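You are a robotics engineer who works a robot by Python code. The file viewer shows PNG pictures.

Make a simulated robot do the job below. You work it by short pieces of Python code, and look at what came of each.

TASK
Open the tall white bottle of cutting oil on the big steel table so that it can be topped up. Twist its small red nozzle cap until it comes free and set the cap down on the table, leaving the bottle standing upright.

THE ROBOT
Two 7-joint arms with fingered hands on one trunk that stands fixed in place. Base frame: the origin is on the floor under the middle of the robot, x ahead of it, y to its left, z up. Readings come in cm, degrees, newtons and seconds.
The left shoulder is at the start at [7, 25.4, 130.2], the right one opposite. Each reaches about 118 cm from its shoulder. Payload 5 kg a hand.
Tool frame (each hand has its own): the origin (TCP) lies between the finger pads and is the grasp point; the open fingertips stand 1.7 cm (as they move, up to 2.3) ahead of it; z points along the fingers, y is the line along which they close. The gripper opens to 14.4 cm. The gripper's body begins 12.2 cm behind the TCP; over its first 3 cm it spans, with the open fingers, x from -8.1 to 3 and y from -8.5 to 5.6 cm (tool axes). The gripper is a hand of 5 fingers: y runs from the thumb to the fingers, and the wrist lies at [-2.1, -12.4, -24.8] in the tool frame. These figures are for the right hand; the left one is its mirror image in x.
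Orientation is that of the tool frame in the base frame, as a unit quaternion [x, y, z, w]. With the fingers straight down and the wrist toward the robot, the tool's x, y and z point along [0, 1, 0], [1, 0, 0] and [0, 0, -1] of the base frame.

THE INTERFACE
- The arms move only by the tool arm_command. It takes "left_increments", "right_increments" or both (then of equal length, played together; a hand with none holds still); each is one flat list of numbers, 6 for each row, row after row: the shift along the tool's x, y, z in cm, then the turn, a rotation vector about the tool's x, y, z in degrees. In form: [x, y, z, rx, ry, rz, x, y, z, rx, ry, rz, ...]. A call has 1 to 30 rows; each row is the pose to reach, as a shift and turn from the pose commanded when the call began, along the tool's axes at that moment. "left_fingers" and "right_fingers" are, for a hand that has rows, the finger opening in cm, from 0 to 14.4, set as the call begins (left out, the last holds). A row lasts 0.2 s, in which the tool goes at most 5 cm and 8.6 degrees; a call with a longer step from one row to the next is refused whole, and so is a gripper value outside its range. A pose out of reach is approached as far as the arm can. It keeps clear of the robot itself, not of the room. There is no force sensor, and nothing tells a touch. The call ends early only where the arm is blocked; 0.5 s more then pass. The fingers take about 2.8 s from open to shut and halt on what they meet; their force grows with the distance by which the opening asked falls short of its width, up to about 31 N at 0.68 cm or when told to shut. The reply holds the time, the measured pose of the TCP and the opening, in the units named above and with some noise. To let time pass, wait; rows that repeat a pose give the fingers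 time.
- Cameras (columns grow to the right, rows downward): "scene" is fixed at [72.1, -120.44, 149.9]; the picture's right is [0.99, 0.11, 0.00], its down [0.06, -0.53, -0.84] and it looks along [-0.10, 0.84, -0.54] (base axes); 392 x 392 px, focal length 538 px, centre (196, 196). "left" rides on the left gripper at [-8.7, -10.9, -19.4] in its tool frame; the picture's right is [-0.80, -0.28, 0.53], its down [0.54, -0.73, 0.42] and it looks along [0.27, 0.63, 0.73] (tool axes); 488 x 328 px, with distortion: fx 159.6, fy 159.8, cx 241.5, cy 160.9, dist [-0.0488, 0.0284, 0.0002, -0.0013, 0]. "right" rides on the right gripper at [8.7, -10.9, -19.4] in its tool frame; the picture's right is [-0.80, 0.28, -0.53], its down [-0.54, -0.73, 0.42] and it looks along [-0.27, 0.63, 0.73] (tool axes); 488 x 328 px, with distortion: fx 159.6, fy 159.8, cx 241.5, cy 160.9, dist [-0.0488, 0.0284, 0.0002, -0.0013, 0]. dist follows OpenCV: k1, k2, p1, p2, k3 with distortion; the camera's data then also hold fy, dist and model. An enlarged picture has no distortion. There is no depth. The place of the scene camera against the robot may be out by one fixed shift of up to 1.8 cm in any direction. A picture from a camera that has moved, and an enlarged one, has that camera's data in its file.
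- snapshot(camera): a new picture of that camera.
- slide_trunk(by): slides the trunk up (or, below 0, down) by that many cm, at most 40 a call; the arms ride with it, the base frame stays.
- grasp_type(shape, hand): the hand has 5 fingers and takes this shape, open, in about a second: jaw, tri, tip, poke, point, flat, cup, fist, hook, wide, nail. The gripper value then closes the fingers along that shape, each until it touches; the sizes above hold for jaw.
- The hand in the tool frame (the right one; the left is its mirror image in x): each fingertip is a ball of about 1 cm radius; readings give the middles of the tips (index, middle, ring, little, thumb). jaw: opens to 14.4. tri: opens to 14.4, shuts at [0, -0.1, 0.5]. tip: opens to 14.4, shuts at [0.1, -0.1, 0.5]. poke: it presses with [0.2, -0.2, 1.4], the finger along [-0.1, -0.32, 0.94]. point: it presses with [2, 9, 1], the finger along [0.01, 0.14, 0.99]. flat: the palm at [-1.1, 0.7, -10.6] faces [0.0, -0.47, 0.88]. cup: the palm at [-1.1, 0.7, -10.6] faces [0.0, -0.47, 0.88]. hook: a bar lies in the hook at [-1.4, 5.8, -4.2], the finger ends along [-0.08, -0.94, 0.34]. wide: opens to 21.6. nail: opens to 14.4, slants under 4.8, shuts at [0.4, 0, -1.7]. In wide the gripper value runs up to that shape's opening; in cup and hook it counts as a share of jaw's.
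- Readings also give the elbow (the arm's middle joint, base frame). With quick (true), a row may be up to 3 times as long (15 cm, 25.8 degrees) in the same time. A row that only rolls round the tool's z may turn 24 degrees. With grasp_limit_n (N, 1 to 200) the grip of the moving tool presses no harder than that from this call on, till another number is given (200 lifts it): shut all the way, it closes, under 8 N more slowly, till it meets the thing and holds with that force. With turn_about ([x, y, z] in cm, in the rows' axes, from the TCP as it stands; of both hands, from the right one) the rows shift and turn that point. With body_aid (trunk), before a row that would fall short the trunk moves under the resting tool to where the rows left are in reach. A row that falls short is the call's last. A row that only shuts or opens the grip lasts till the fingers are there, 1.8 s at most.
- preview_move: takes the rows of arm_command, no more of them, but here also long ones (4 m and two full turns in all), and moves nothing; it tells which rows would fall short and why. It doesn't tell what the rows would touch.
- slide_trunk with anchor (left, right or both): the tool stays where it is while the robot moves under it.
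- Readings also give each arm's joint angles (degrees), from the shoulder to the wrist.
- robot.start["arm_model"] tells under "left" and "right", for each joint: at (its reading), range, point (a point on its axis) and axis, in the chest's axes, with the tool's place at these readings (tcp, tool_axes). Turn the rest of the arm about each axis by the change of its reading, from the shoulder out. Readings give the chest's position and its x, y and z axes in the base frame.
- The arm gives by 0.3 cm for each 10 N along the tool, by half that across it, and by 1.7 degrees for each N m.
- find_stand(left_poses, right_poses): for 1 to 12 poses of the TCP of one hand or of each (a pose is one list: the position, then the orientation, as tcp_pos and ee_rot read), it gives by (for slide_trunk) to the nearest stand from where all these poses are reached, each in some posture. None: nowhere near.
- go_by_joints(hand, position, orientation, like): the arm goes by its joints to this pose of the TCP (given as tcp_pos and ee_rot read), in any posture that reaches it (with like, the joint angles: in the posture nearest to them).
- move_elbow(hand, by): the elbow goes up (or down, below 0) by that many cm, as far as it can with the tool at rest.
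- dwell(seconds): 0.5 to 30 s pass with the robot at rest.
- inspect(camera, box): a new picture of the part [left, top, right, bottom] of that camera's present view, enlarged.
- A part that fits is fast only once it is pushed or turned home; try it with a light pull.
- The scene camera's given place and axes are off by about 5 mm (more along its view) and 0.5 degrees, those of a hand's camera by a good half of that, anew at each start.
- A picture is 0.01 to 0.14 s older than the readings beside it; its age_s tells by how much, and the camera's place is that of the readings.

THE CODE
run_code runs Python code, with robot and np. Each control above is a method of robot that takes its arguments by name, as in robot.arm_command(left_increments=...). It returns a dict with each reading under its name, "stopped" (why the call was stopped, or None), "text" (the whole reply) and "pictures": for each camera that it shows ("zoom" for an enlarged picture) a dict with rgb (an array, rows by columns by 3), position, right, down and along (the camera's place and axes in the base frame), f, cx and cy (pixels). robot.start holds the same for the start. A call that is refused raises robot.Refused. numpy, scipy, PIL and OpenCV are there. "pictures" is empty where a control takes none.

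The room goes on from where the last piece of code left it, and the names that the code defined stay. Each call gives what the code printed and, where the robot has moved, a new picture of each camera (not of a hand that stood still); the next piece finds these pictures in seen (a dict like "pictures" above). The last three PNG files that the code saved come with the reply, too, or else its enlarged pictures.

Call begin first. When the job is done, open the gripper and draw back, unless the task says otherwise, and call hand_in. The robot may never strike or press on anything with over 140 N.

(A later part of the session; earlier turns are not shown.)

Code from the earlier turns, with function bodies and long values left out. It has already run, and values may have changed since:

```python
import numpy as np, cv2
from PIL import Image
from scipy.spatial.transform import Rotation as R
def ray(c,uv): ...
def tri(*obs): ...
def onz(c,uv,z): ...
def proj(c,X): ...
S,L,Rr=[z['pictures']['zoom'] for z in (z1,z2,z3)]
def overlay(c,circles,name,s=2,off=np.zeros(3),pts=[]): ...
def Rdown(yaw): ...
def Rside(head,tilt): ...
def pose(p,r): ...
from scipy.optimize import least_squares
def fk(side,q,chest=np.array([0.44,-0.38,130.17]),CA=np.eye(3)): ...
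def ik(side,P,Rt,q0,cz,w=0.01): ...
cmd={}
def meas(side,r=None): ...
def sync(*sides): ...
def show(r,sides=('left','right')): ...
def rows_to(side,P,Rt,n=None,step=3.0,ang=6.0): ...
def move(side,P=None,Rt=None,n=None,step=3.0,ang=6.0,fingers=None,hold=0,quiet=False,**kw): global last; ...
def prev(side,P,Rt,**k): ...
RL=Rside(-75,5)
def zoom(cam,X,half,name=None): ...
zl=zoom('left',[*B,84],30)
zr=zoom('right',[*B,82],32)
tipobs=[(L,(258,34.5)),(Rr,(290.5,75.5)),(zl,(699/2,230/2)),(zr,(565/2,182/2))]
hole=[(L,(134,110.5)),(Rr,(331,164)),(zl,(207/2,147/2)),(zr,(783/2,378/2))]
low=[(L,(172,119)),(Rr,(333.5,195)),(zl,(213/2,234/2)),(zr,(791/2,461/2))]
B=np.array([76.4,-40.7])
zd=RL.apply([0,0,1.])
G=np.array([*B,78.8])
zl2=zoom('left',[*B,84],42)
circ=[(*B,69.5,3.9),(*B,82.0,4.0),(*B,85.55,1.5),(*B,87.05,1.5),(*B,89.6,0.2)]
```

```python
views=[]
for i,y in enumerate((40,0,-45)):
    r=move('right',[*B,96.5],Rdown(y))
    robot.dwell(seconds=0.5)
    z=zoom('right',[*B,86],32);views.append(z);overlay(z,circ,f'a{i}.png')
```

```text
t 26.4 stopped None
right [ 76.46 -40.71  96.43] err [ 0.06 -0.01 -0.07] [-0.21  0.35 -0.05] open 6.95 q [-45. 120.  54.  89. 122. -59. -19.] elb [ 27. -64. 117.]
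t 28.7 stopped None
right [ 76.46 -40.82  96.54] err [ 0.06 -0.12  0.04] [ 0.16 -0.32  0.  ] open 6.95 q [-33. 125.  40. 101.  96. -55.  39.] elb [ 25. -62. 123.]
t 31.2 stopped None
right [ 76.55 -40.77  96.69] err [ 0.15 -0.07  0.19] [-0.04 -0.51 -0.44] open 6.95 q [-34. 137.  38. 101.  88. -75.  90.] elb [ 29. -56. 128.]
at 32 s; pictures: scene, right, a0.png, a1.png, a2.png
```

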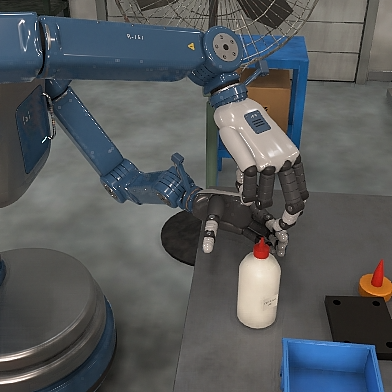

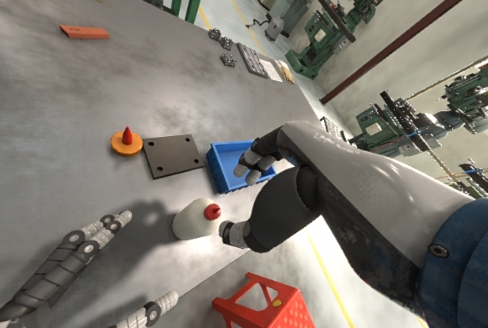

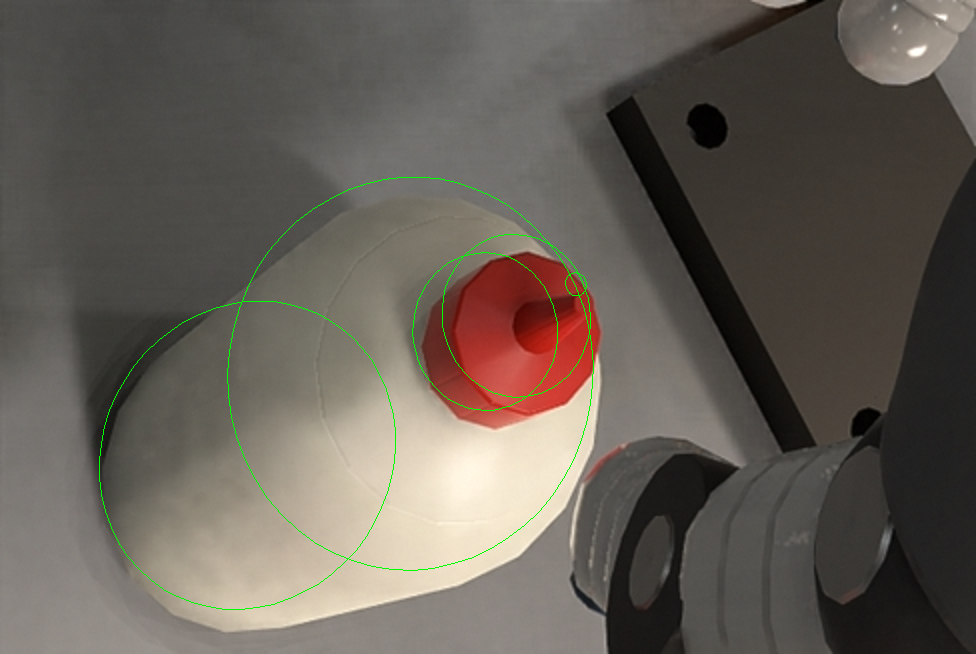

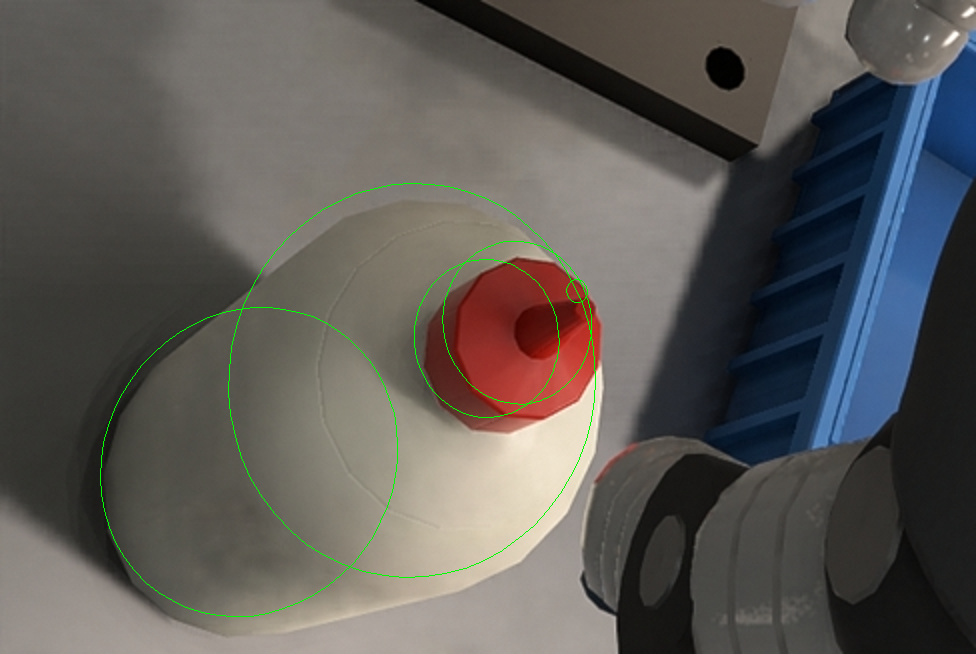

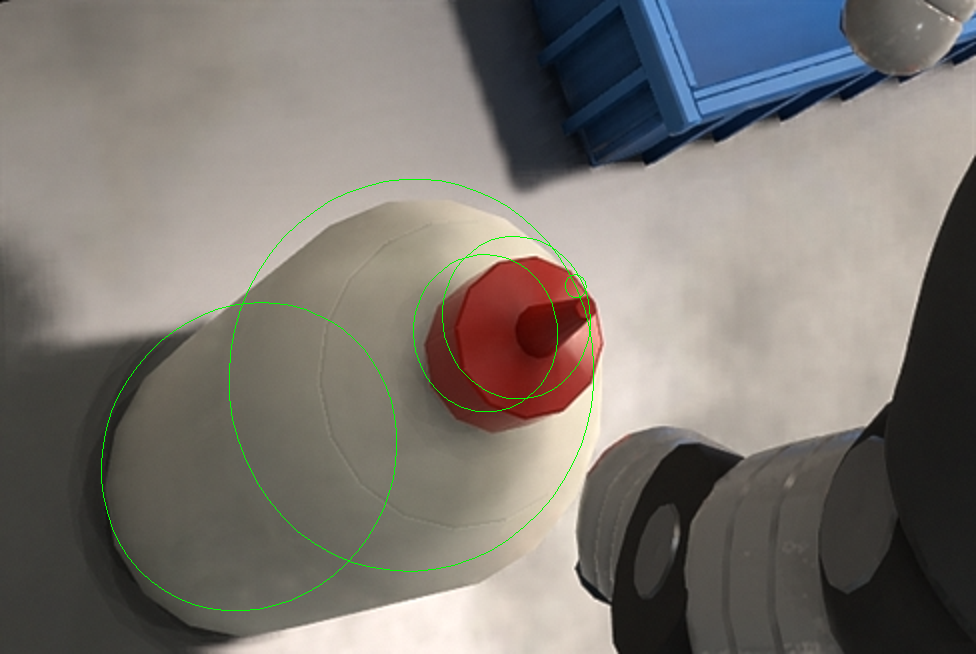

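```python
def corr(c,p):
    A=np.stack([c['right'],c['down'],c['along']],1)
    A2=A@R.from_rotvec(np.radians(p[3:6])).as_matrix()
    d=dict(c);d['position']=np.array(c['position'])+A@p[:3];d['right'],d['down'],d['along']=A2.T
    return d
h=lambda a,b:(a/2,b/2)
OBS={'tip':[('l',L,(258,34.5)),('r',Rr,(290.5,75.5)),('l',zl,h(699,230)),('r',zr,h(565,182)),('l',zl2,h(709,197)),('r',views[0],h(584,304)),('r',views[1],h(586,309)),('r',views[2],h(586,307))],
'hole':[('l',L,(134,110.5)),('r',Rr,(331,164)),('l',zl,h(207,147)),('r',zr,h(783,378)),('l',zl2,h(174,234)),('r',views[1],h(725,68))],
'hole2':[('l',L,(70.5,88)),('r',Rr,(349,123)),('r',zr,h(842,263)),('l',zl2,h(133,110))],
'hole3':[('l',L,(31.5,189)),('r',views[0],h(707,126))],
'low':[('l',L,(172,119)),('r',Rr,(333.5,195)),('l',zl,h(213,234)),('r',zr,h(791,461)),('l',zl2,h(177,312)),('r',views[1],h(731,161))],
'low2':[('l',L,h(60,448)),('r',views[0],h(606,114))]}
names=list(OBS)
def res(x):
    P={'l':x[:6],'r':x[6:12]};out=[]
    for i,n in enumerate(names):
        X=x[12+3*i:15+3*i]
        for s,c,uv in OBS[n]:
            c2=corr(c,P[s]);out+=list((proj(c2,X)[0]-uv)/c['f']*np.linalg.norm(X-c['position'])/0.08)
    return np.concatenate([out,x[:12]/0.3])
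x0=np.concatenate([np.zeros(12)]+[tri(*[(c,uv) for s,c,uv in OBS[n]])[0] for n in names])
s=least_squares(res,x0);x=s.x;MP={'left':x[:6],'right':x[6:12]}
sd=np.sqrt(np.diag(np.linalg.inv(s.jac.T@s.jac)))
print(MP,np.sqrt(np.mean(s.fun[:-12]**2)))
for i,n in enumerate(names):print(n,x[12+3*i:15+3*i],sd[12+3*i:15+3*i])
T=x[12:15];B=T[:2].copy()
def model(dz=0): return [(*B,T[2]-20.1,3.8),(*B,T[2]-7.0,3.95),(*B,T[2]-4.05+dz,1.5),(*B,T[2]-2.5+dz,1.5),(*B,T[2]+dz,0.2)]
overlay(corr(zl2,MP['left']),model(),'a0.png');overlay(corr(views[1],MP['right']),model(),'a1.png');overlay(corr(L,MP['left']),model(),'a2.png')
```

```text
{'left': array([-0.21, -0.07, -0.61,  0.14,  0.29, -0.29]), 'right': array([ 0.14, -0.45, -0.48,  0.33,  0.16,  0.24])} 0.6573675076985744
tip [ 76.41 -40.64  90.35] [0.08 0.06 0.12]
hole [ 93.42 -48.09  72.42] [0.14 0.11 0.16]
hole2 [101.35 -47.52  72.41] [0.19 0.12 0.16]
hole3 [ 92.58 -37.18  72.43] [0.17 0.1  0.26]
low [ 91.54 -50.23  70.57] [0.14 0.11 0.17]
low2 [ 90.43 -35.36  70.57] [0.17 0.1  0.28]
at 32 s; pictures: a0.png, a1.png, a2.png
```

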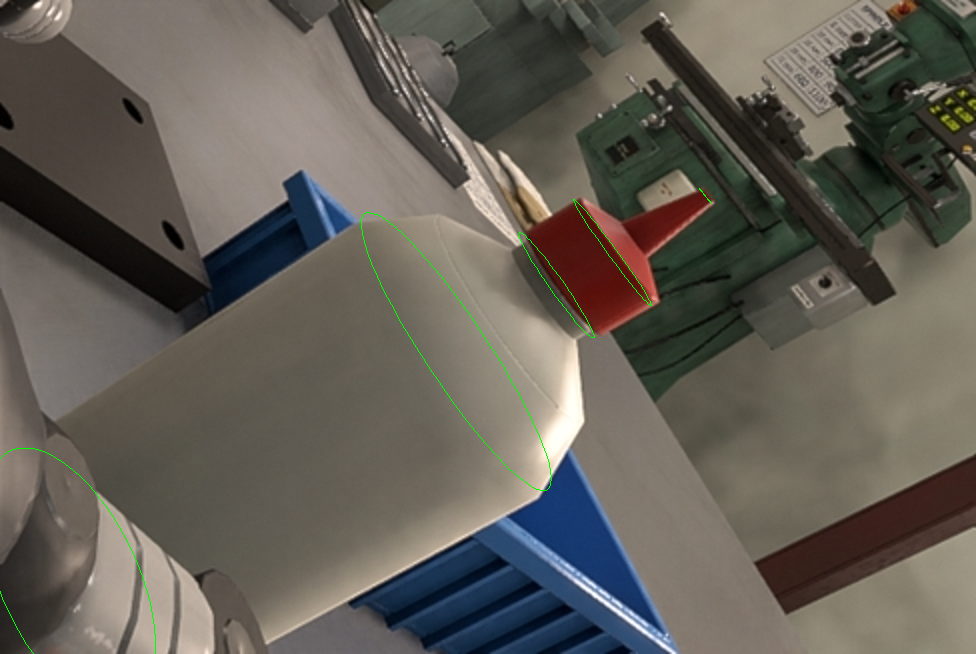

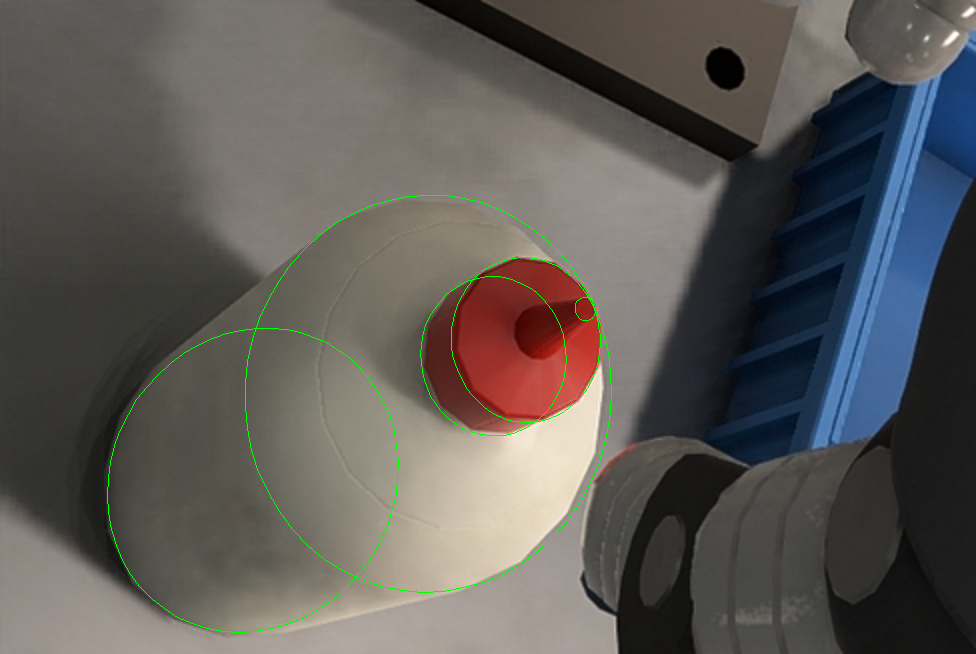

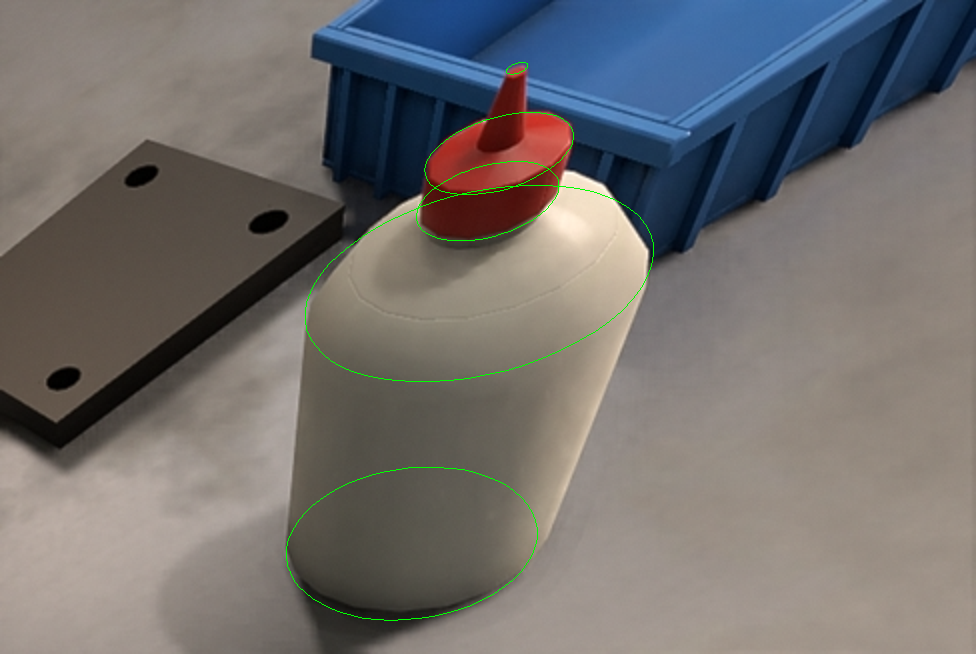

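```python
G=np.array([*B,79.7])
r=move('left',G-3*zd+[-0.2,0,0],RL,step=1.5)
r=move('left',G+[-0.2,0,0],RL,step=1.0)
r=move('left',fingers=9.5,n=1);last=r=robot.dwell(seconds=0.5)
p,q=meas('left');print(r['left_fingertips'],'axis in tool',q.inv().apply(np.array([*B,p[2]])-p))
robot.inspect(camera='scene',box=[190,200,320,330]);robot.inspect(camera='right',box=[120,160,280,280])
```

```text
t 33.3 stopped None
left [ 75.63 -37.82  80.02] err [ 0.2  -0.07  0.06] [-0.15 -0.39  0.11] open 14.35 q [ 41.  -2. -59.  91. -16. -39. 134.] elb [39. 20. 67.]
t 34.5 stopped None
left [ 76.41 -40.68  79.77] err [ 0.2  -0.04  0.07] [-0.15 -0.39  0.11] open 14.35 q [ 47.  -3. -65.  86. -19. -39. 143.] elb [42. 19. 69.]
t 36.2 stopped None
left [ 76.38 -40.68  79.77] err [ 0.17 -0.04  0.07] [-0.15 -0.39  0.11] open 9.57 q [ 47.  -3. -65.  86. -19. -39. 143.] elb [42. 19. 69.]
[[-0.8, 5.71, 0.58], [1.63, 5.78, 0.64], [3.89, 5.78, 0.04], [6.17, 6.1, -1.83], [0.04, -5.8, 0.42]] axis in tool [ 0.    0.04 -0.04]
at 37 s; pictures: scene, left, 061_zoom.png, 062_zoom.png
```

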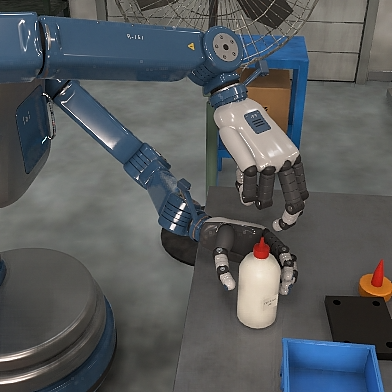

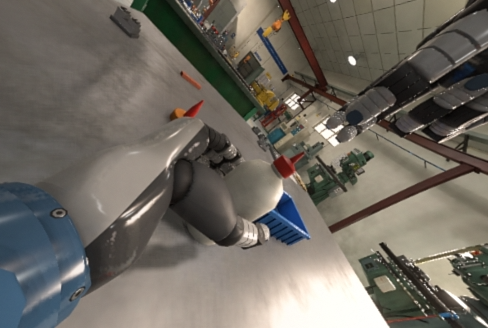

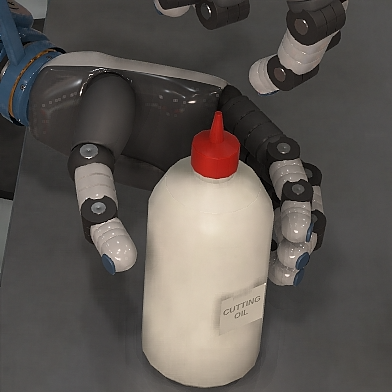

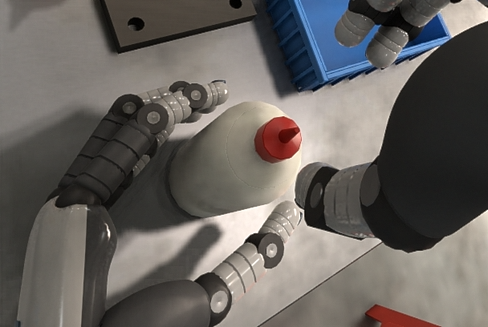

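```python
r=move('left',fingers=0,n=1,hold=4,grasp_limit_n=6);r=robot.dwell(seconds=1);print(r['left_fingertips'],r['left_opening'])
r=move('left',fingers=0,n=1,hold=3,grasp_limit_n=24);last=r=robot.dwell(seconds=0.7);print(r['left_fingertips'],r['left_opening'])
def look(dz=0,half=(32,42),cams=('right','left')):
    out={}
    for i,cam in enumerate(cams):
        z=corr(zoom(cam,[*B,86+dz],half[0] if cam=='right' else half[1]),MP[cam]);out[cam]=z
        overlay(z,model(dz)[2:],f'a{i}.png')
    return out
o=look()
```

```text
t 38.8 stopped None
left [ 76.4  -40.69  79.77] err [ 0.19 -0.05  0.07] [-0.08 -0.45  0.17] open 7.32 q [ 47.  -3. -65.  86. -19. -39. 143.] elb [42. 19. 69.]
[[-0.73, 4.74, 0.58], [1.56, 4.71, 0.55], [4.0, 4.57, 0.06], [6.01, 4.4, -1.71], [0.01, -4.73, 0.47]] 7.32
t 40.7 stopped None
left [ 76.37 -40.71  79.78] err [ 0.16 -0.07  0.08] [-0.01 -0.6  -0.01] open 7.11 q [ 47.  -3. -65.  86. -19. -39. 143.] elb [42. 19. 69.]
[[-0.74, 4.57, 0.52], [1.56, 4.65, 0.5], [4.0, 4.57, 0.06], [6.01, 4.4, -1.71], [0.09, -4.7, 0.45]] 7.1
at 41 s; pictures: scene, left, a0.png, a1.png
```

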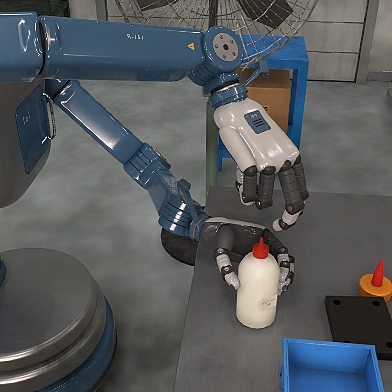

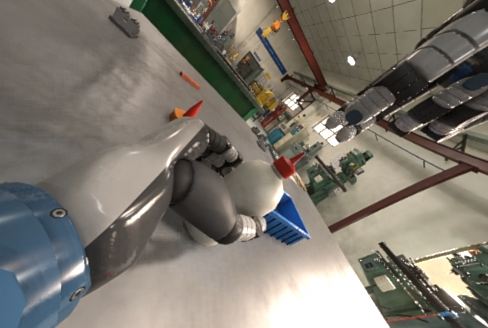

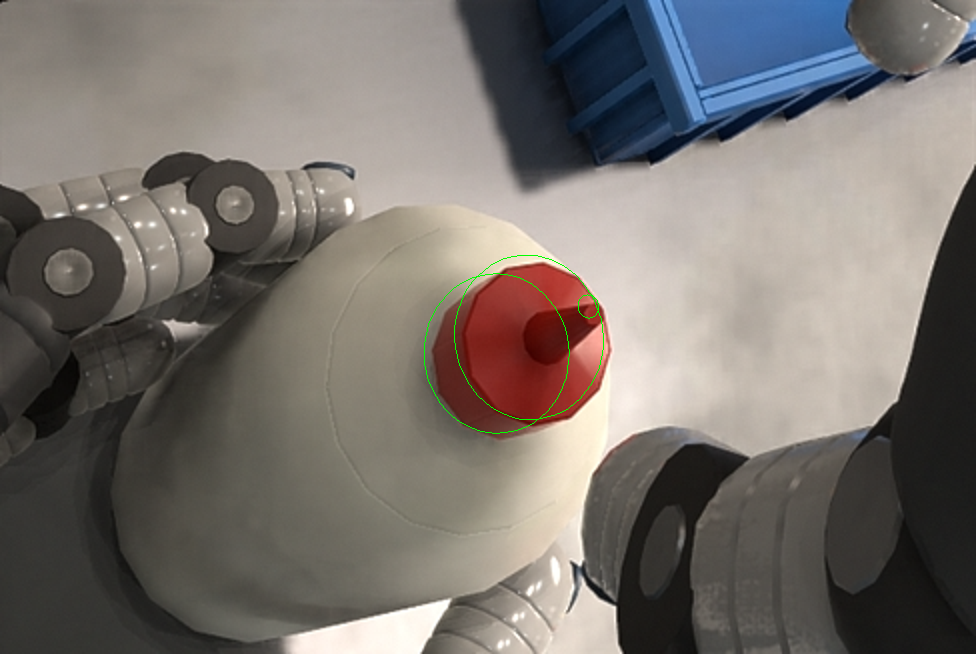

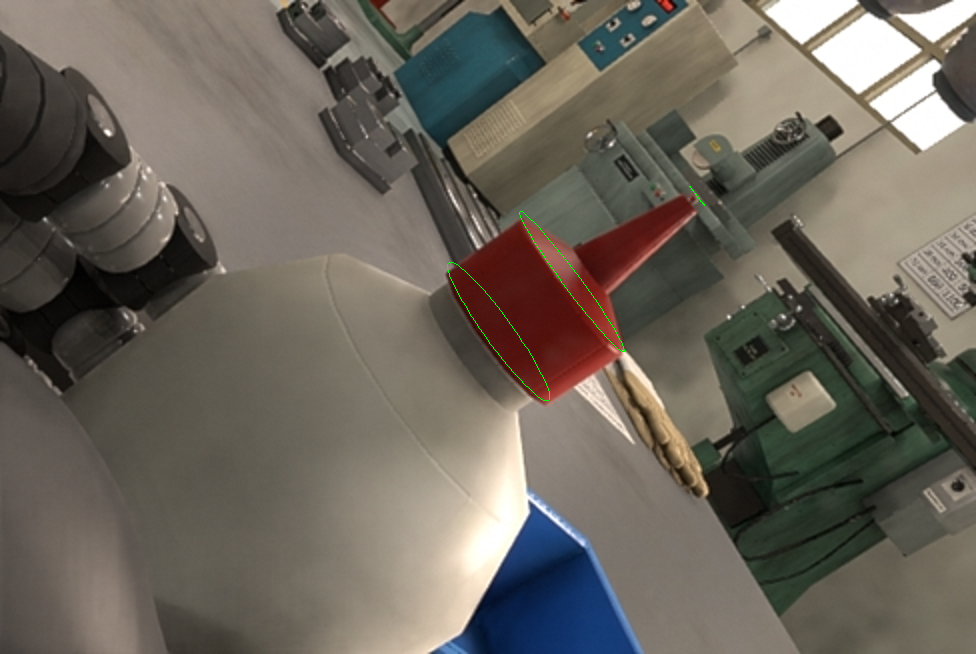

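```python
X,e=tri((o['right'],h(592,311)),(o['left'],h(690,203)));print(X,e)
B=X[:2].copy()
def goto(side,P,Rt,**k):
    r=move(side,P,Rt,**k)
    return r
r=move('right',[*B,92],Rdown(-60),fingers=5.5,step=1.5)
r=move('right',[*B,87.55],Rdown(-60),step=1.0)
last=r=robot.dwell(seconds=0.5);show(r);print(r['right_fingertips'])
prev('right',[*B,87.7],Rdown(70),ang=8)
o=look();robot.inspect(camera='scene',box=[215,205,305,295])
```

```text
[ 76.35 -40.7   90.2 ] [0.05, 0.05]
t 42.8 stopped None
right [ 76.5  -40.92  91.96] err [ 0.15 -0.22 -0.04] [ 0.09 -0.33 -0.09] open 5.41 q [-42. 137.  44. 100.  85. -85. 106.] elb [ 33. -55. 125.]
t 44.3 stopped None
right [ 76.52 -40.75  87.42] err [ 0.17 -0.05 -0.13] [ 0.09 -0.33 -0.09] open 5.46 q [-44. 137.  42. 102.  82. -82. 109.] elb [ 34. -55. 124.]
t 44.8 stopped None
left [ 76.37 -40.7   79.79] err [ 0.16 -0.06  0.09] [-0.05 -0.67  0.16] open 7.04 q [ 47.  -3. -65.  86. -19. -39. 143.] elb [42. 20. 69.]
right [ 76.52 -40.75  87.45] err [ 0.17 -0.05 -0.1 ] [ 0.09 -0.33 -0.09] open 5.46 q [-44. 137.  42. 102.  82. -82. 109.] elb [ 34. -56. 124.]
[[1.22, 3.69, 0.56], [-1.32, 3.7, 0.45], [-3.52, -0.95, -7.81], [-5.09, -1.11, -8.64], [0.0, -3.92, 0.28]]
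every row is in reach
right fingertips at the last pose, as now bent (base frame): [[76.6, -37.0, 87.1], [79.0, -37.8, 87.2], [79.4, -43.0, 95.5], [80.8, -43.6, 96.4], [75.1, -44.5, 87.3]]
at 45 s; pictures: scene, right, a0.png, a1.png
```

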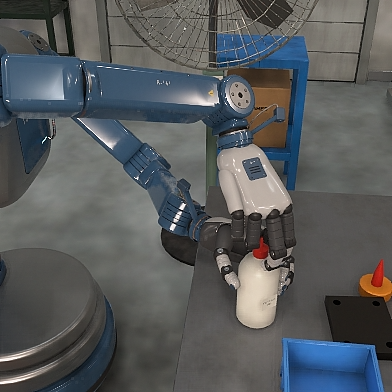

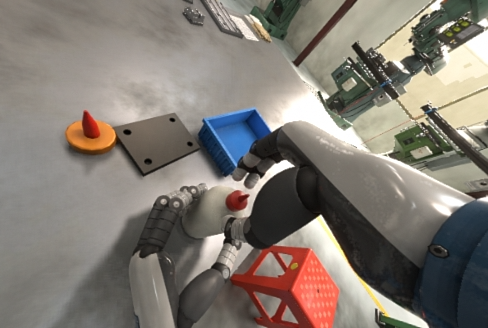

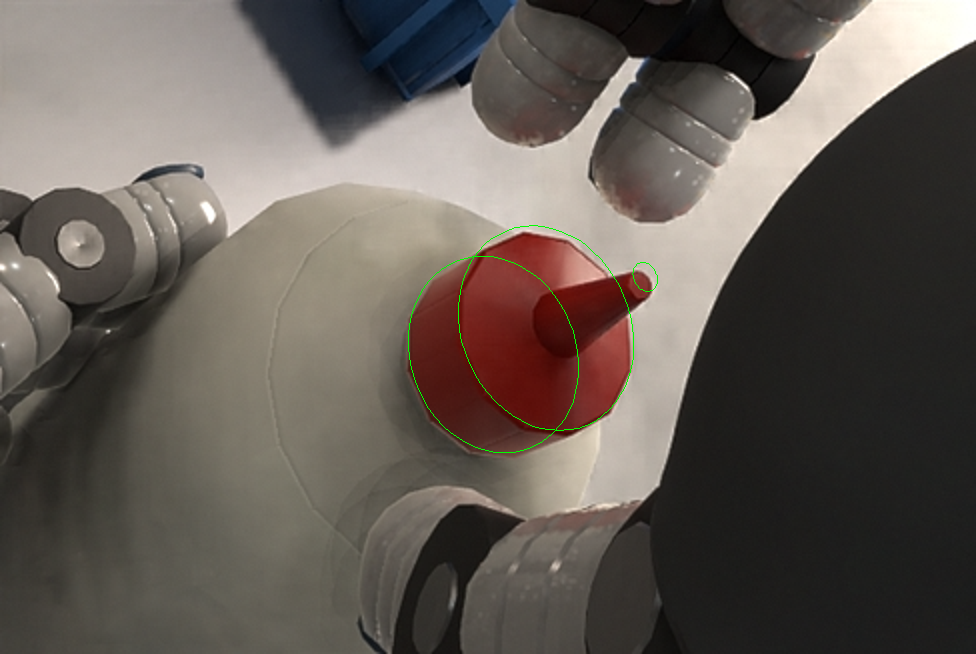

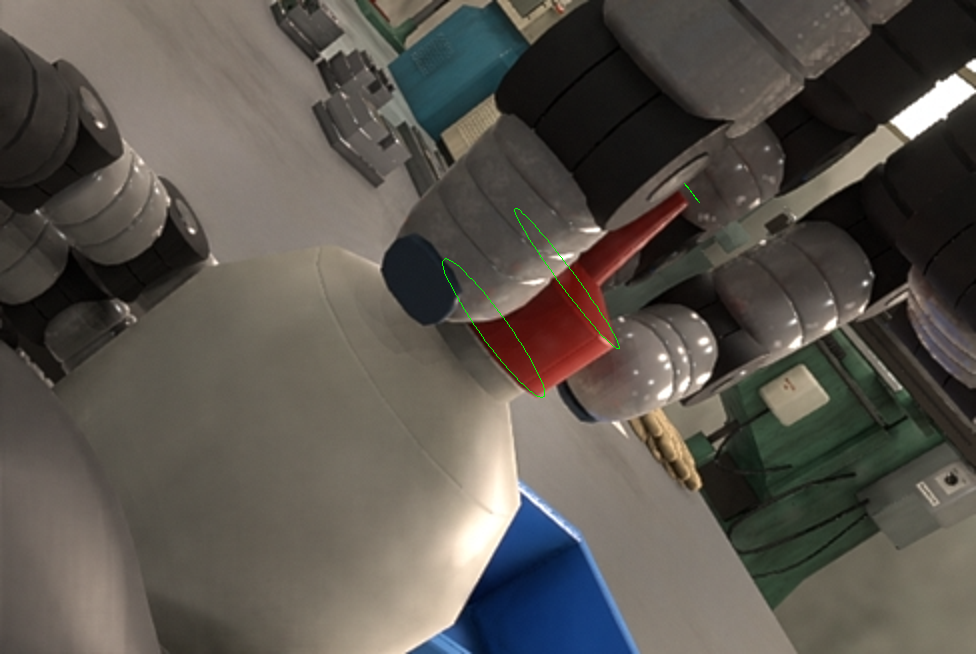

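```python
C=np.array([B[0]-0.12,B[1]+0.03,87.7])
r=move('right',C,Rdown(-60),n=1,quiet=True)
r=move('right',fingers=0,n=1,hold=3,grasp_limit_n=6,quiet=True);r=robot.dwell(seconds=0.7);print(r['right_fingertips'],r['right_opening'])
r=move('right',fingers=0,n=1,hold=3,grasp_limit_n=30);last=r=robot.dwell(seconds=0.5);print(r['right_fingertips'],r['right_opening'])
za=zoom('right',[*B,86],32);Image.fromarray(za['rgb']).resize((976,654),Image.BICUBIC).save('b0.png')
r=move('right',C+[0,0,0.02],Rdown(-30),ang=4);last=r=robot.dwell(seconds=0.5);show(r);print(r['right_fingertips'],r['left_fingertips'])
o=look()
```

```text
[[1.19, 1.7, 0.44], [-1.18, 1.81, 0.63], [-3.6, -0.83, -8.71], [-5.19, -0.86, -9.69], [0.03, -2.63, 0.38]] 2.02
t 49.8 stopped None
right [ 76.48 -40.72  87.73] err [ 0.25 -0.05  0.03] [-0.02 -0.36 -0.09] open 1.88 q [-44. 137.  42. 102.  82. -82. 109.] elb [ 34. -55. 124.]
[[1.35, 1.61, 0.52], [-1.32, 1.69, 0.51], [-3.58, -0.6, -9.36], [-5.23, -0.82, -10.17], [0.01, -2.38, 0.35]] 1.75
t 52.4 stopped None
right [ 76.43 -40.77  87.73] err [ 0.2  -0.1   0.01] [-0.2  -0.11 -0.92] open 1.71 q [-42. 128.  42. 107.  76. -68.  83.] elb [ 30. -61. 121.]
t 52.9 stopped None
left [ 76.31 -40.72  79.81] err [ 0.1  -0.08  0.11] [-0.25 -0.44  0.81] open 6.98 q [ 46.  -4. -64.  86. -20. -40. 143.] elb [42. 19. 70.]
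right [ 76.44 -40.75  87.73] err [ 0.21 -0.08  0.01] [-0.14 -0.21 -0.92] open 1.71 q [-42. 128.  42. 107.  76. -68.  83.] elb [ 30. -61. 121.]
[[1.21, 1.8, 0.57], [-1.38, 1.39, 0.47], [-3.58, -0.6, -9.36], [-5.23, -0.82, -10.17], [0.72, -2.27, 0.38]] [[-0.74, 4.57, 0.52], [1.56, 4.65, 0.5], [4.0, 4.57, 0.06], [6.01, 4.4, -1.71], [0.09, -4.7, 0.45]]
at 53 s; pictures: scene, right, b0.png, a0.png, a1.png
```

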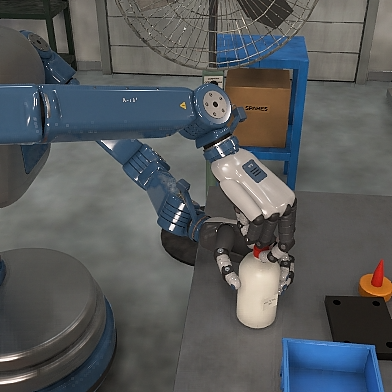

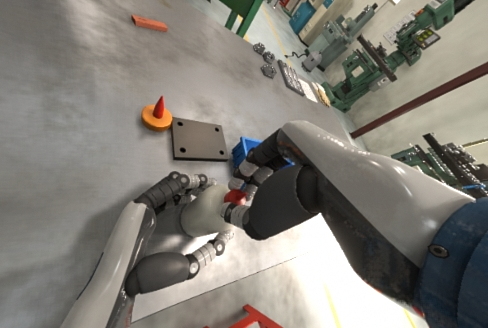

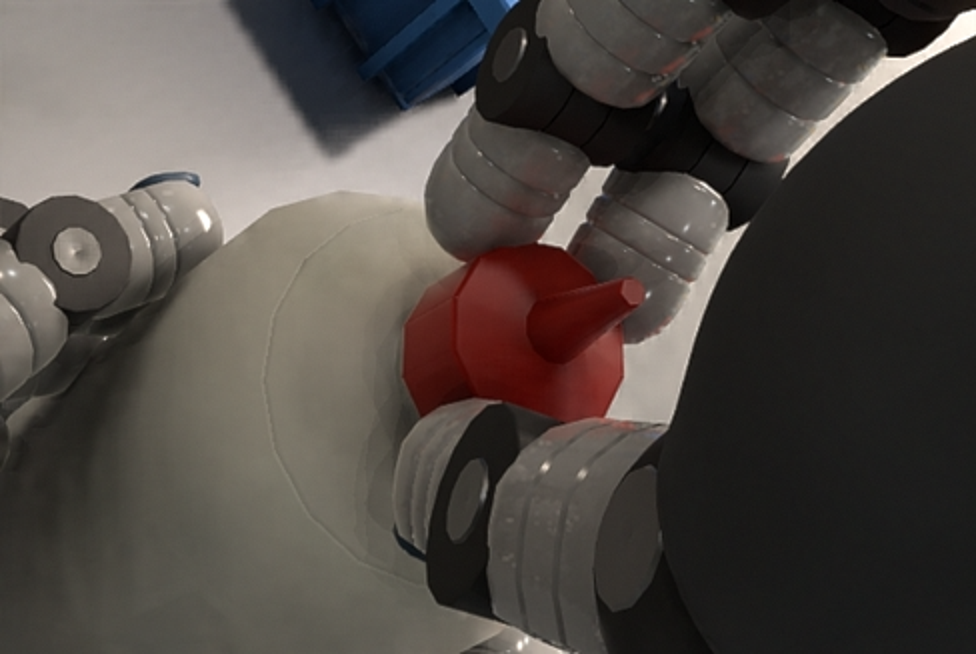

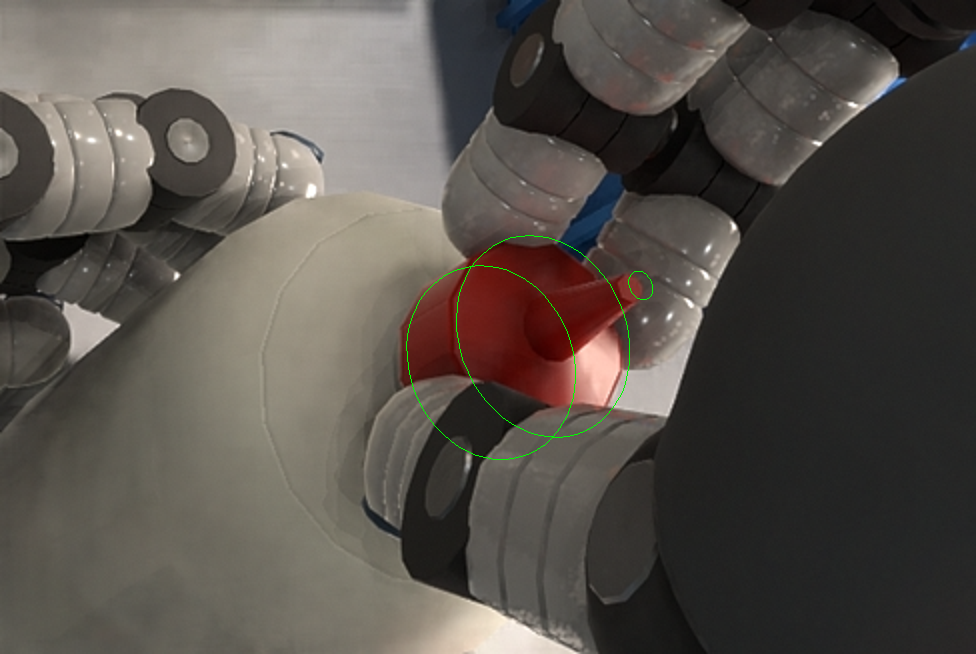

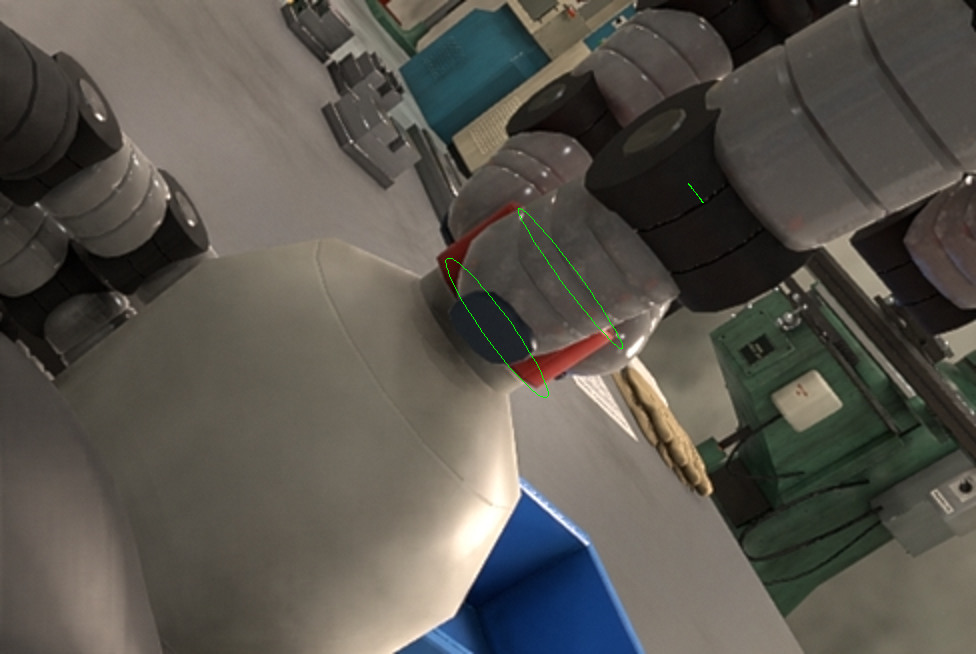

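```python
def big(z,name): Image.fromarray(z['rgb']).resize((z['rgb'].shape[1]*2,z['rgb'].shape[0]*2),Image.BICUBIC).save(name)
r=move('right',C+[0,0,0.03],Rdown(-15),ang=4,quiet=True);last=r=robot.dwell(seconds=0.5);show(r);print(r['right_fingertips'],r['left_fingertips'])
big(zoom('right',[*B,86],32),'a0.png');big(zoom('left',[*B,86],42),'a1.png')
big(robot.inspect(camera='scene',box=[200,220,320,340])['pictures']['zoom'],'a2.png')
```

```text
t 54.7 stopped None
left [ 76.28 -40.79  79.81] err [ 0.07 -0.15  0.11] [ 0.06 -0.65  0.05] open 6.96 q [ 47.  -4. -65.  86. -19. -39. 143.] elb [42. 19. 70.]
right [ 76.42 -40.72  87.82] err [ 0.19 -0.05  0.09] [-0.31 -0.53 -0.27] open 1.59 q [-42. 123.  44. 107.  77. -60.  66.] elb [ 28. -63. 119.]
[[1.26, 1.12, 0.48], [-1.18, 1.93, 0.62], [-3.58, -0.6, -9.36], [-5.23, -0.82, -10.17], [-1.39, -2.13, 0.25]] [[-0.81, 4.61, 0.55], [1.56, 4.65, 0.5], [4.0, 4.57, 0.06], [6.01, 4.4, -1.71], [0.09, -4.7, 0.45]]
at 55 s; pictures: scene, right, a0.png, a1.png, a2.png
```

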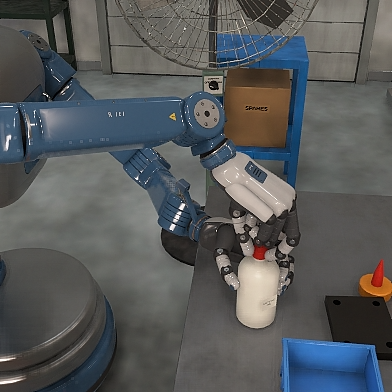

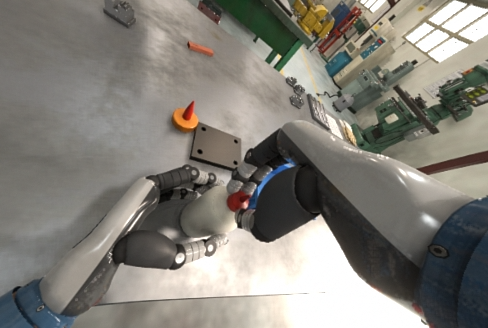

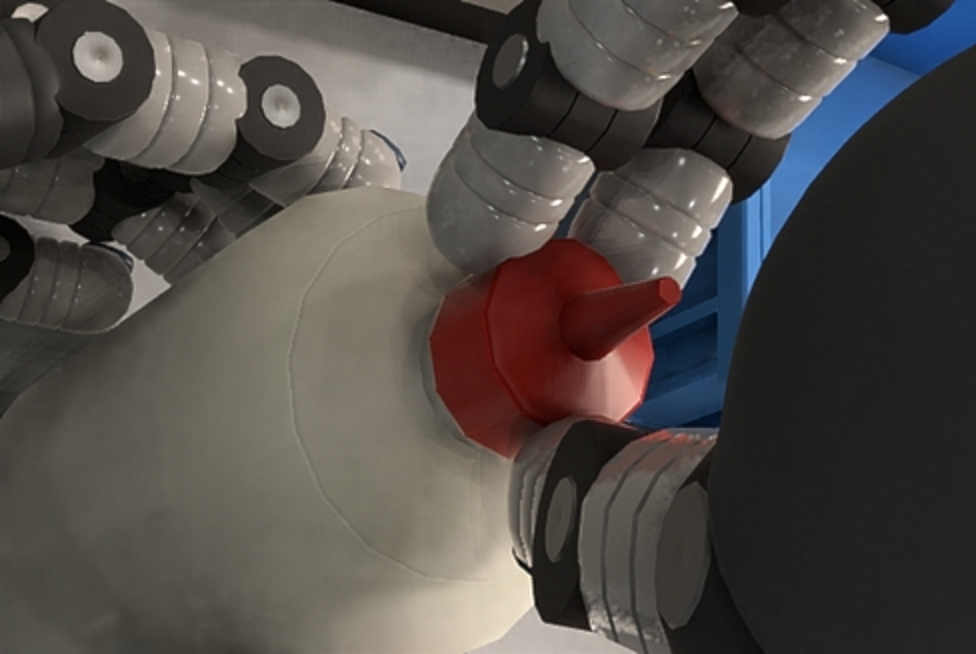

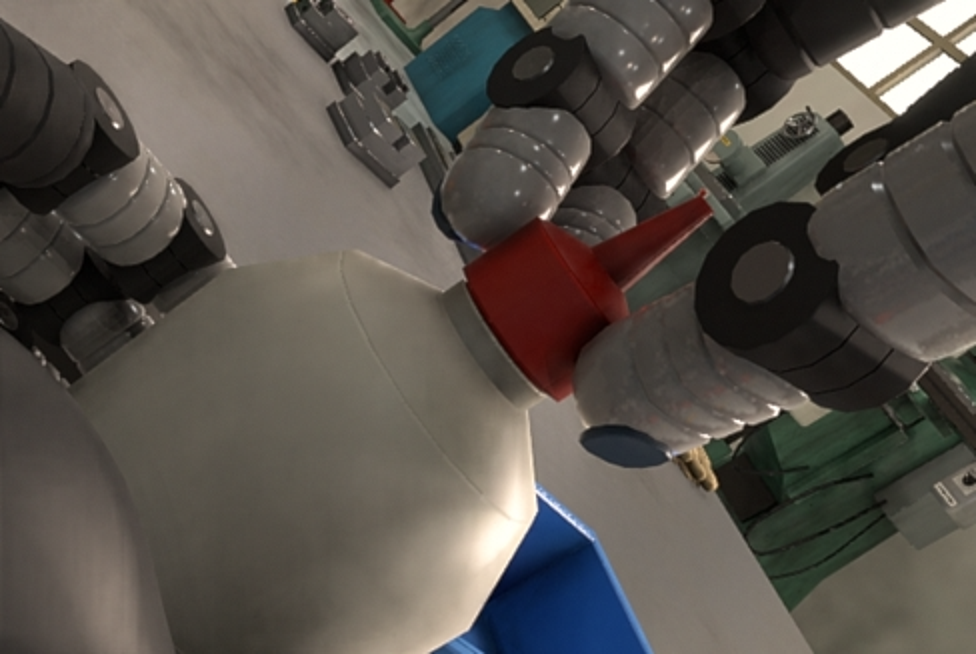

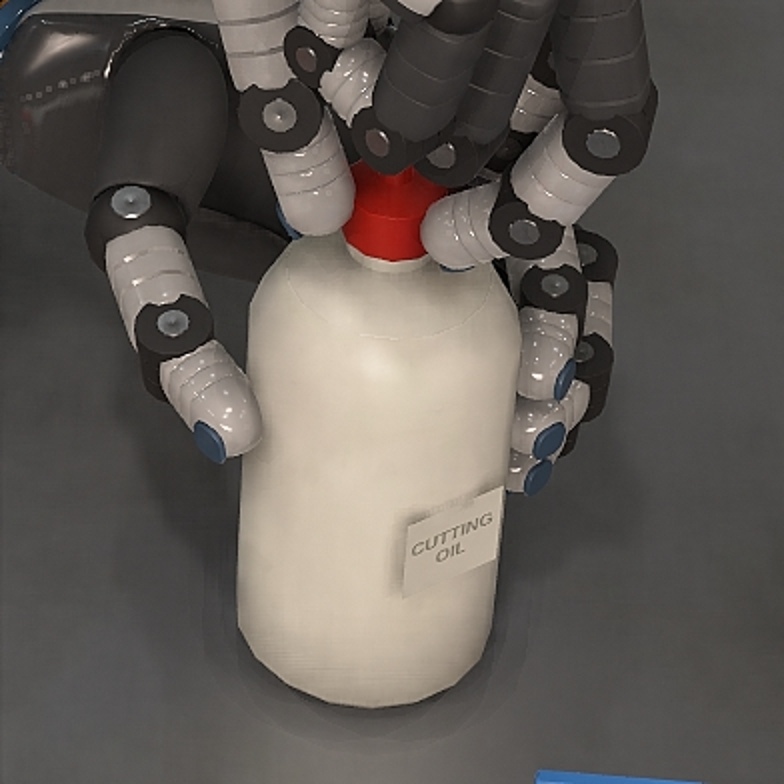

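```python
r=move('right',fingers=5.0,n=1,hold=2,quiet=True);r=robot.dwell(seconds=0.5);print(r['right_fingertips'],r['right_opening'])
r=move('right',C+[0,0,0.03],Rdown(-60),ang=8);last=r=robot.dwell(seconds=0.5);show(r)
o=look()
```

```text
[[1.16, 3.48, 0.49], [-1.3, 3.49, 0.58], [-3.48, -1.0, -7.79], [-5.02, -1.18, -8.73], [0.02, -3.71, 0.39]] 5.08
t 58.9 stopped None
right [ 76.4  -40.78  87.66] err [ 0.17 -0.11 -0.07] [-0.08 -0.14 -0.2 ] open 5.08 q [-44. 137.  42. 102.  83. -83. 109.] elb [ 34. -56. 124.]
t 59.4 stopped None
left [ 76.38 -40.7   79.94] err [ 0.17 -0.06  0.24] [-0.01 -0.6  -0.01] open 6.97 q [ 47.  -3. -65.  86. -19. -39. 143.] elb [42. 19. 69.]
right [ 76.3  -40.76  87.69] err [ 0.07 -0.09 -0.04] [-0.25  0.05 -0.2 ] open 5.08 q [-44. 137.  42. 102.  83. -83. 109.] elb [ 34. -56. 124.]
at 59 s; pictures: scene, right, a0.png, a1.png
```

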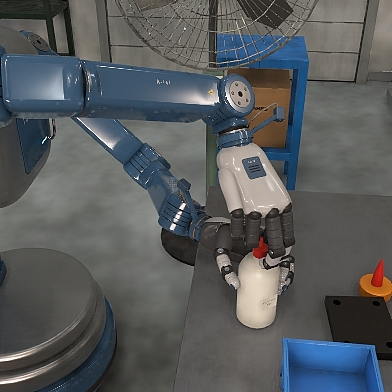

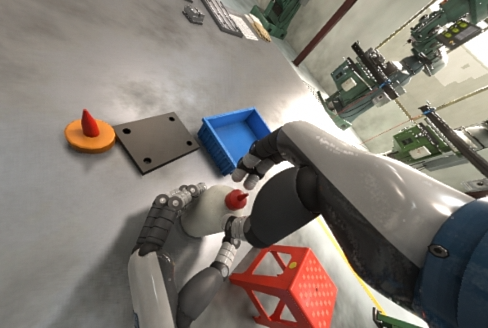

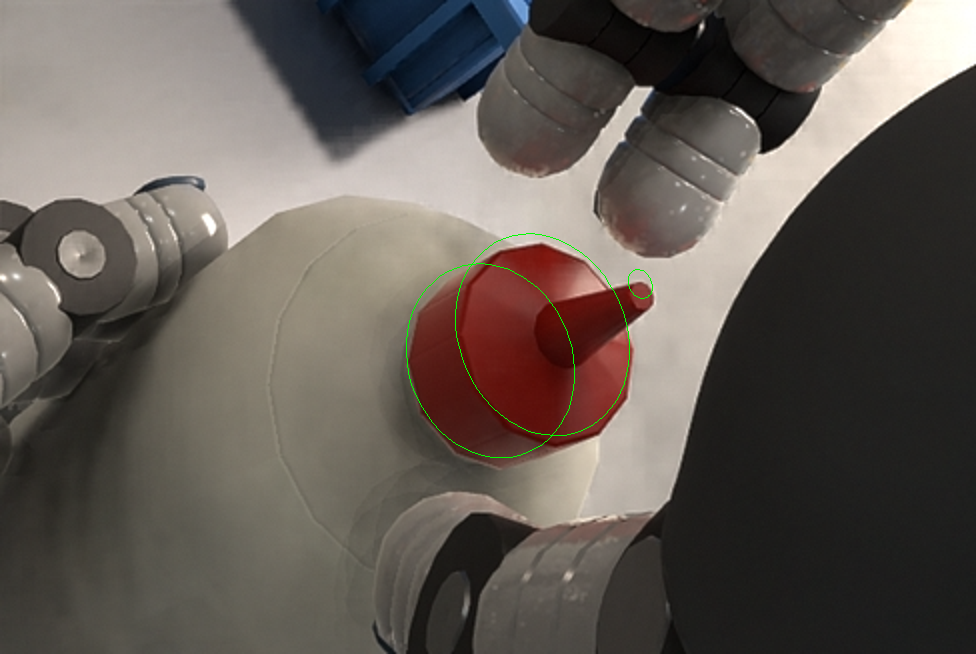

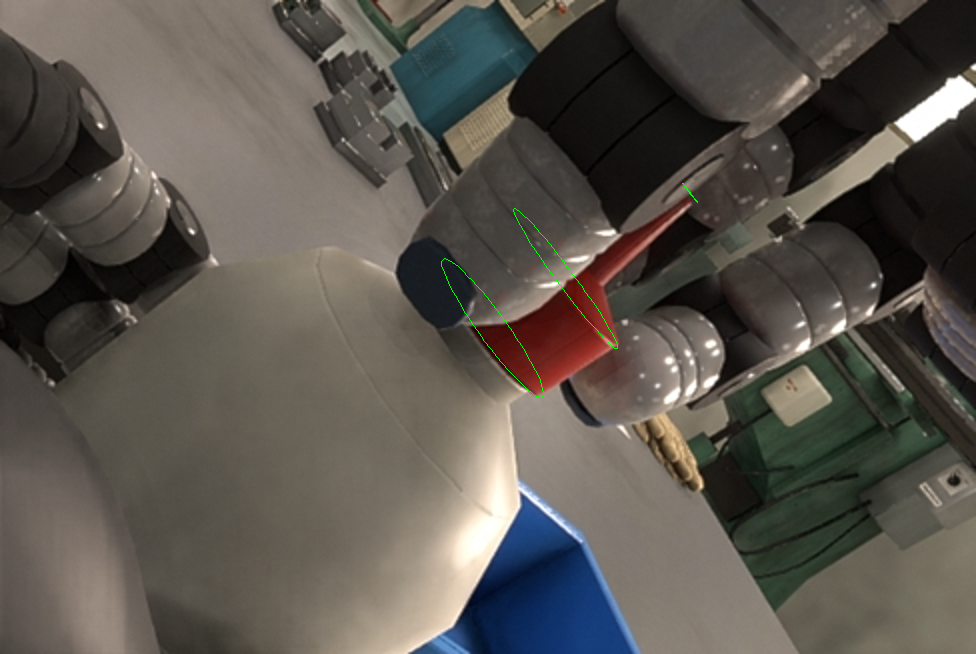

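```python
def grip(n=10):
    global last
    move('right',fingers=0,n=1,hold=3,grasp_limit_n=6,quiet=True);robot.dwell(seconds=0.5)
    move('right',fingers=0,n=1,hold=1,grasp_limit_n=n,quiet=True);last=r=robot.dwell(seconds=0.5)
    print('grip',np.array(r['right_fingertips'])[[0,1,4]].tolist(),r['right_opening'])
def stroke(y0,y1,z0,rise=0.3,chunk=40):
    global last
    ys=np.linspace(y0,y1,int(np.ceil((y1-y0)/chunk))+1)[1:]
    for y in ys:
        r=move('right',[C[0],C[1],z0+rise*(y-y0)/360],Rdown(y),ang=6,quiet=True)
        p,q=meas('right',r);ft=np.array(r['right_fingertips'])[[0,1,4]]
        print(round(y),p,np.degrees((q*cmd['right'][1].inv()).as_rotvec()),ft.tolist(),r['right_opening'],'L',r['left_tcp_pos'],r['left_opening'])
        if r['stopped'] or abs(ft[2,0])>1.0: print('halt');break
grip(10)
big(zoom('right',[*B,86],32),'a2.png')
stroke(-60,60,87.73)
big(zoom('right',[*B,86],32),'a0.png');big(zoom('left',[*B,86],42),'a1.png')
```

```text
grip [[1.34, 1.76, 0.48], [-1.16, 1.78, 0.61], [0.08, -2.51, 0.46]] 2.19
-20 [ 76.34 -40.77  87.74] [-0.41 -0.01 -0.27] [[1.23, 1.78, 0.51], [-1.16, 1.62, 0.64], [0.08, -2.51, 0.46]] 2.12 L [76.37, -40.75, 79.94] 6.96
20 [ 76.5  -40.73  87.84] [-0.04 -0.25 -0.3 ] [[1.23, 1.78, 0.51], [-1.16, 1.62, 0.64], [-0.06, -2.46, 0.47]] 2.07 L [76.39, -40.75, 79.93] 6.96
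60 [ 76.46 -40.75  87.87] [ 0.21 -0.53 -0.16] [[1.15, 1.75, 0.58], [-1.24, 1.73, 0.52], [-0.06, -2.46, 0.47]] 2.13 L [76.31, -40.73, 79.94] 6.96
at 69 s; pictures: scene, right, a2.png, a0.png, a1.png
```

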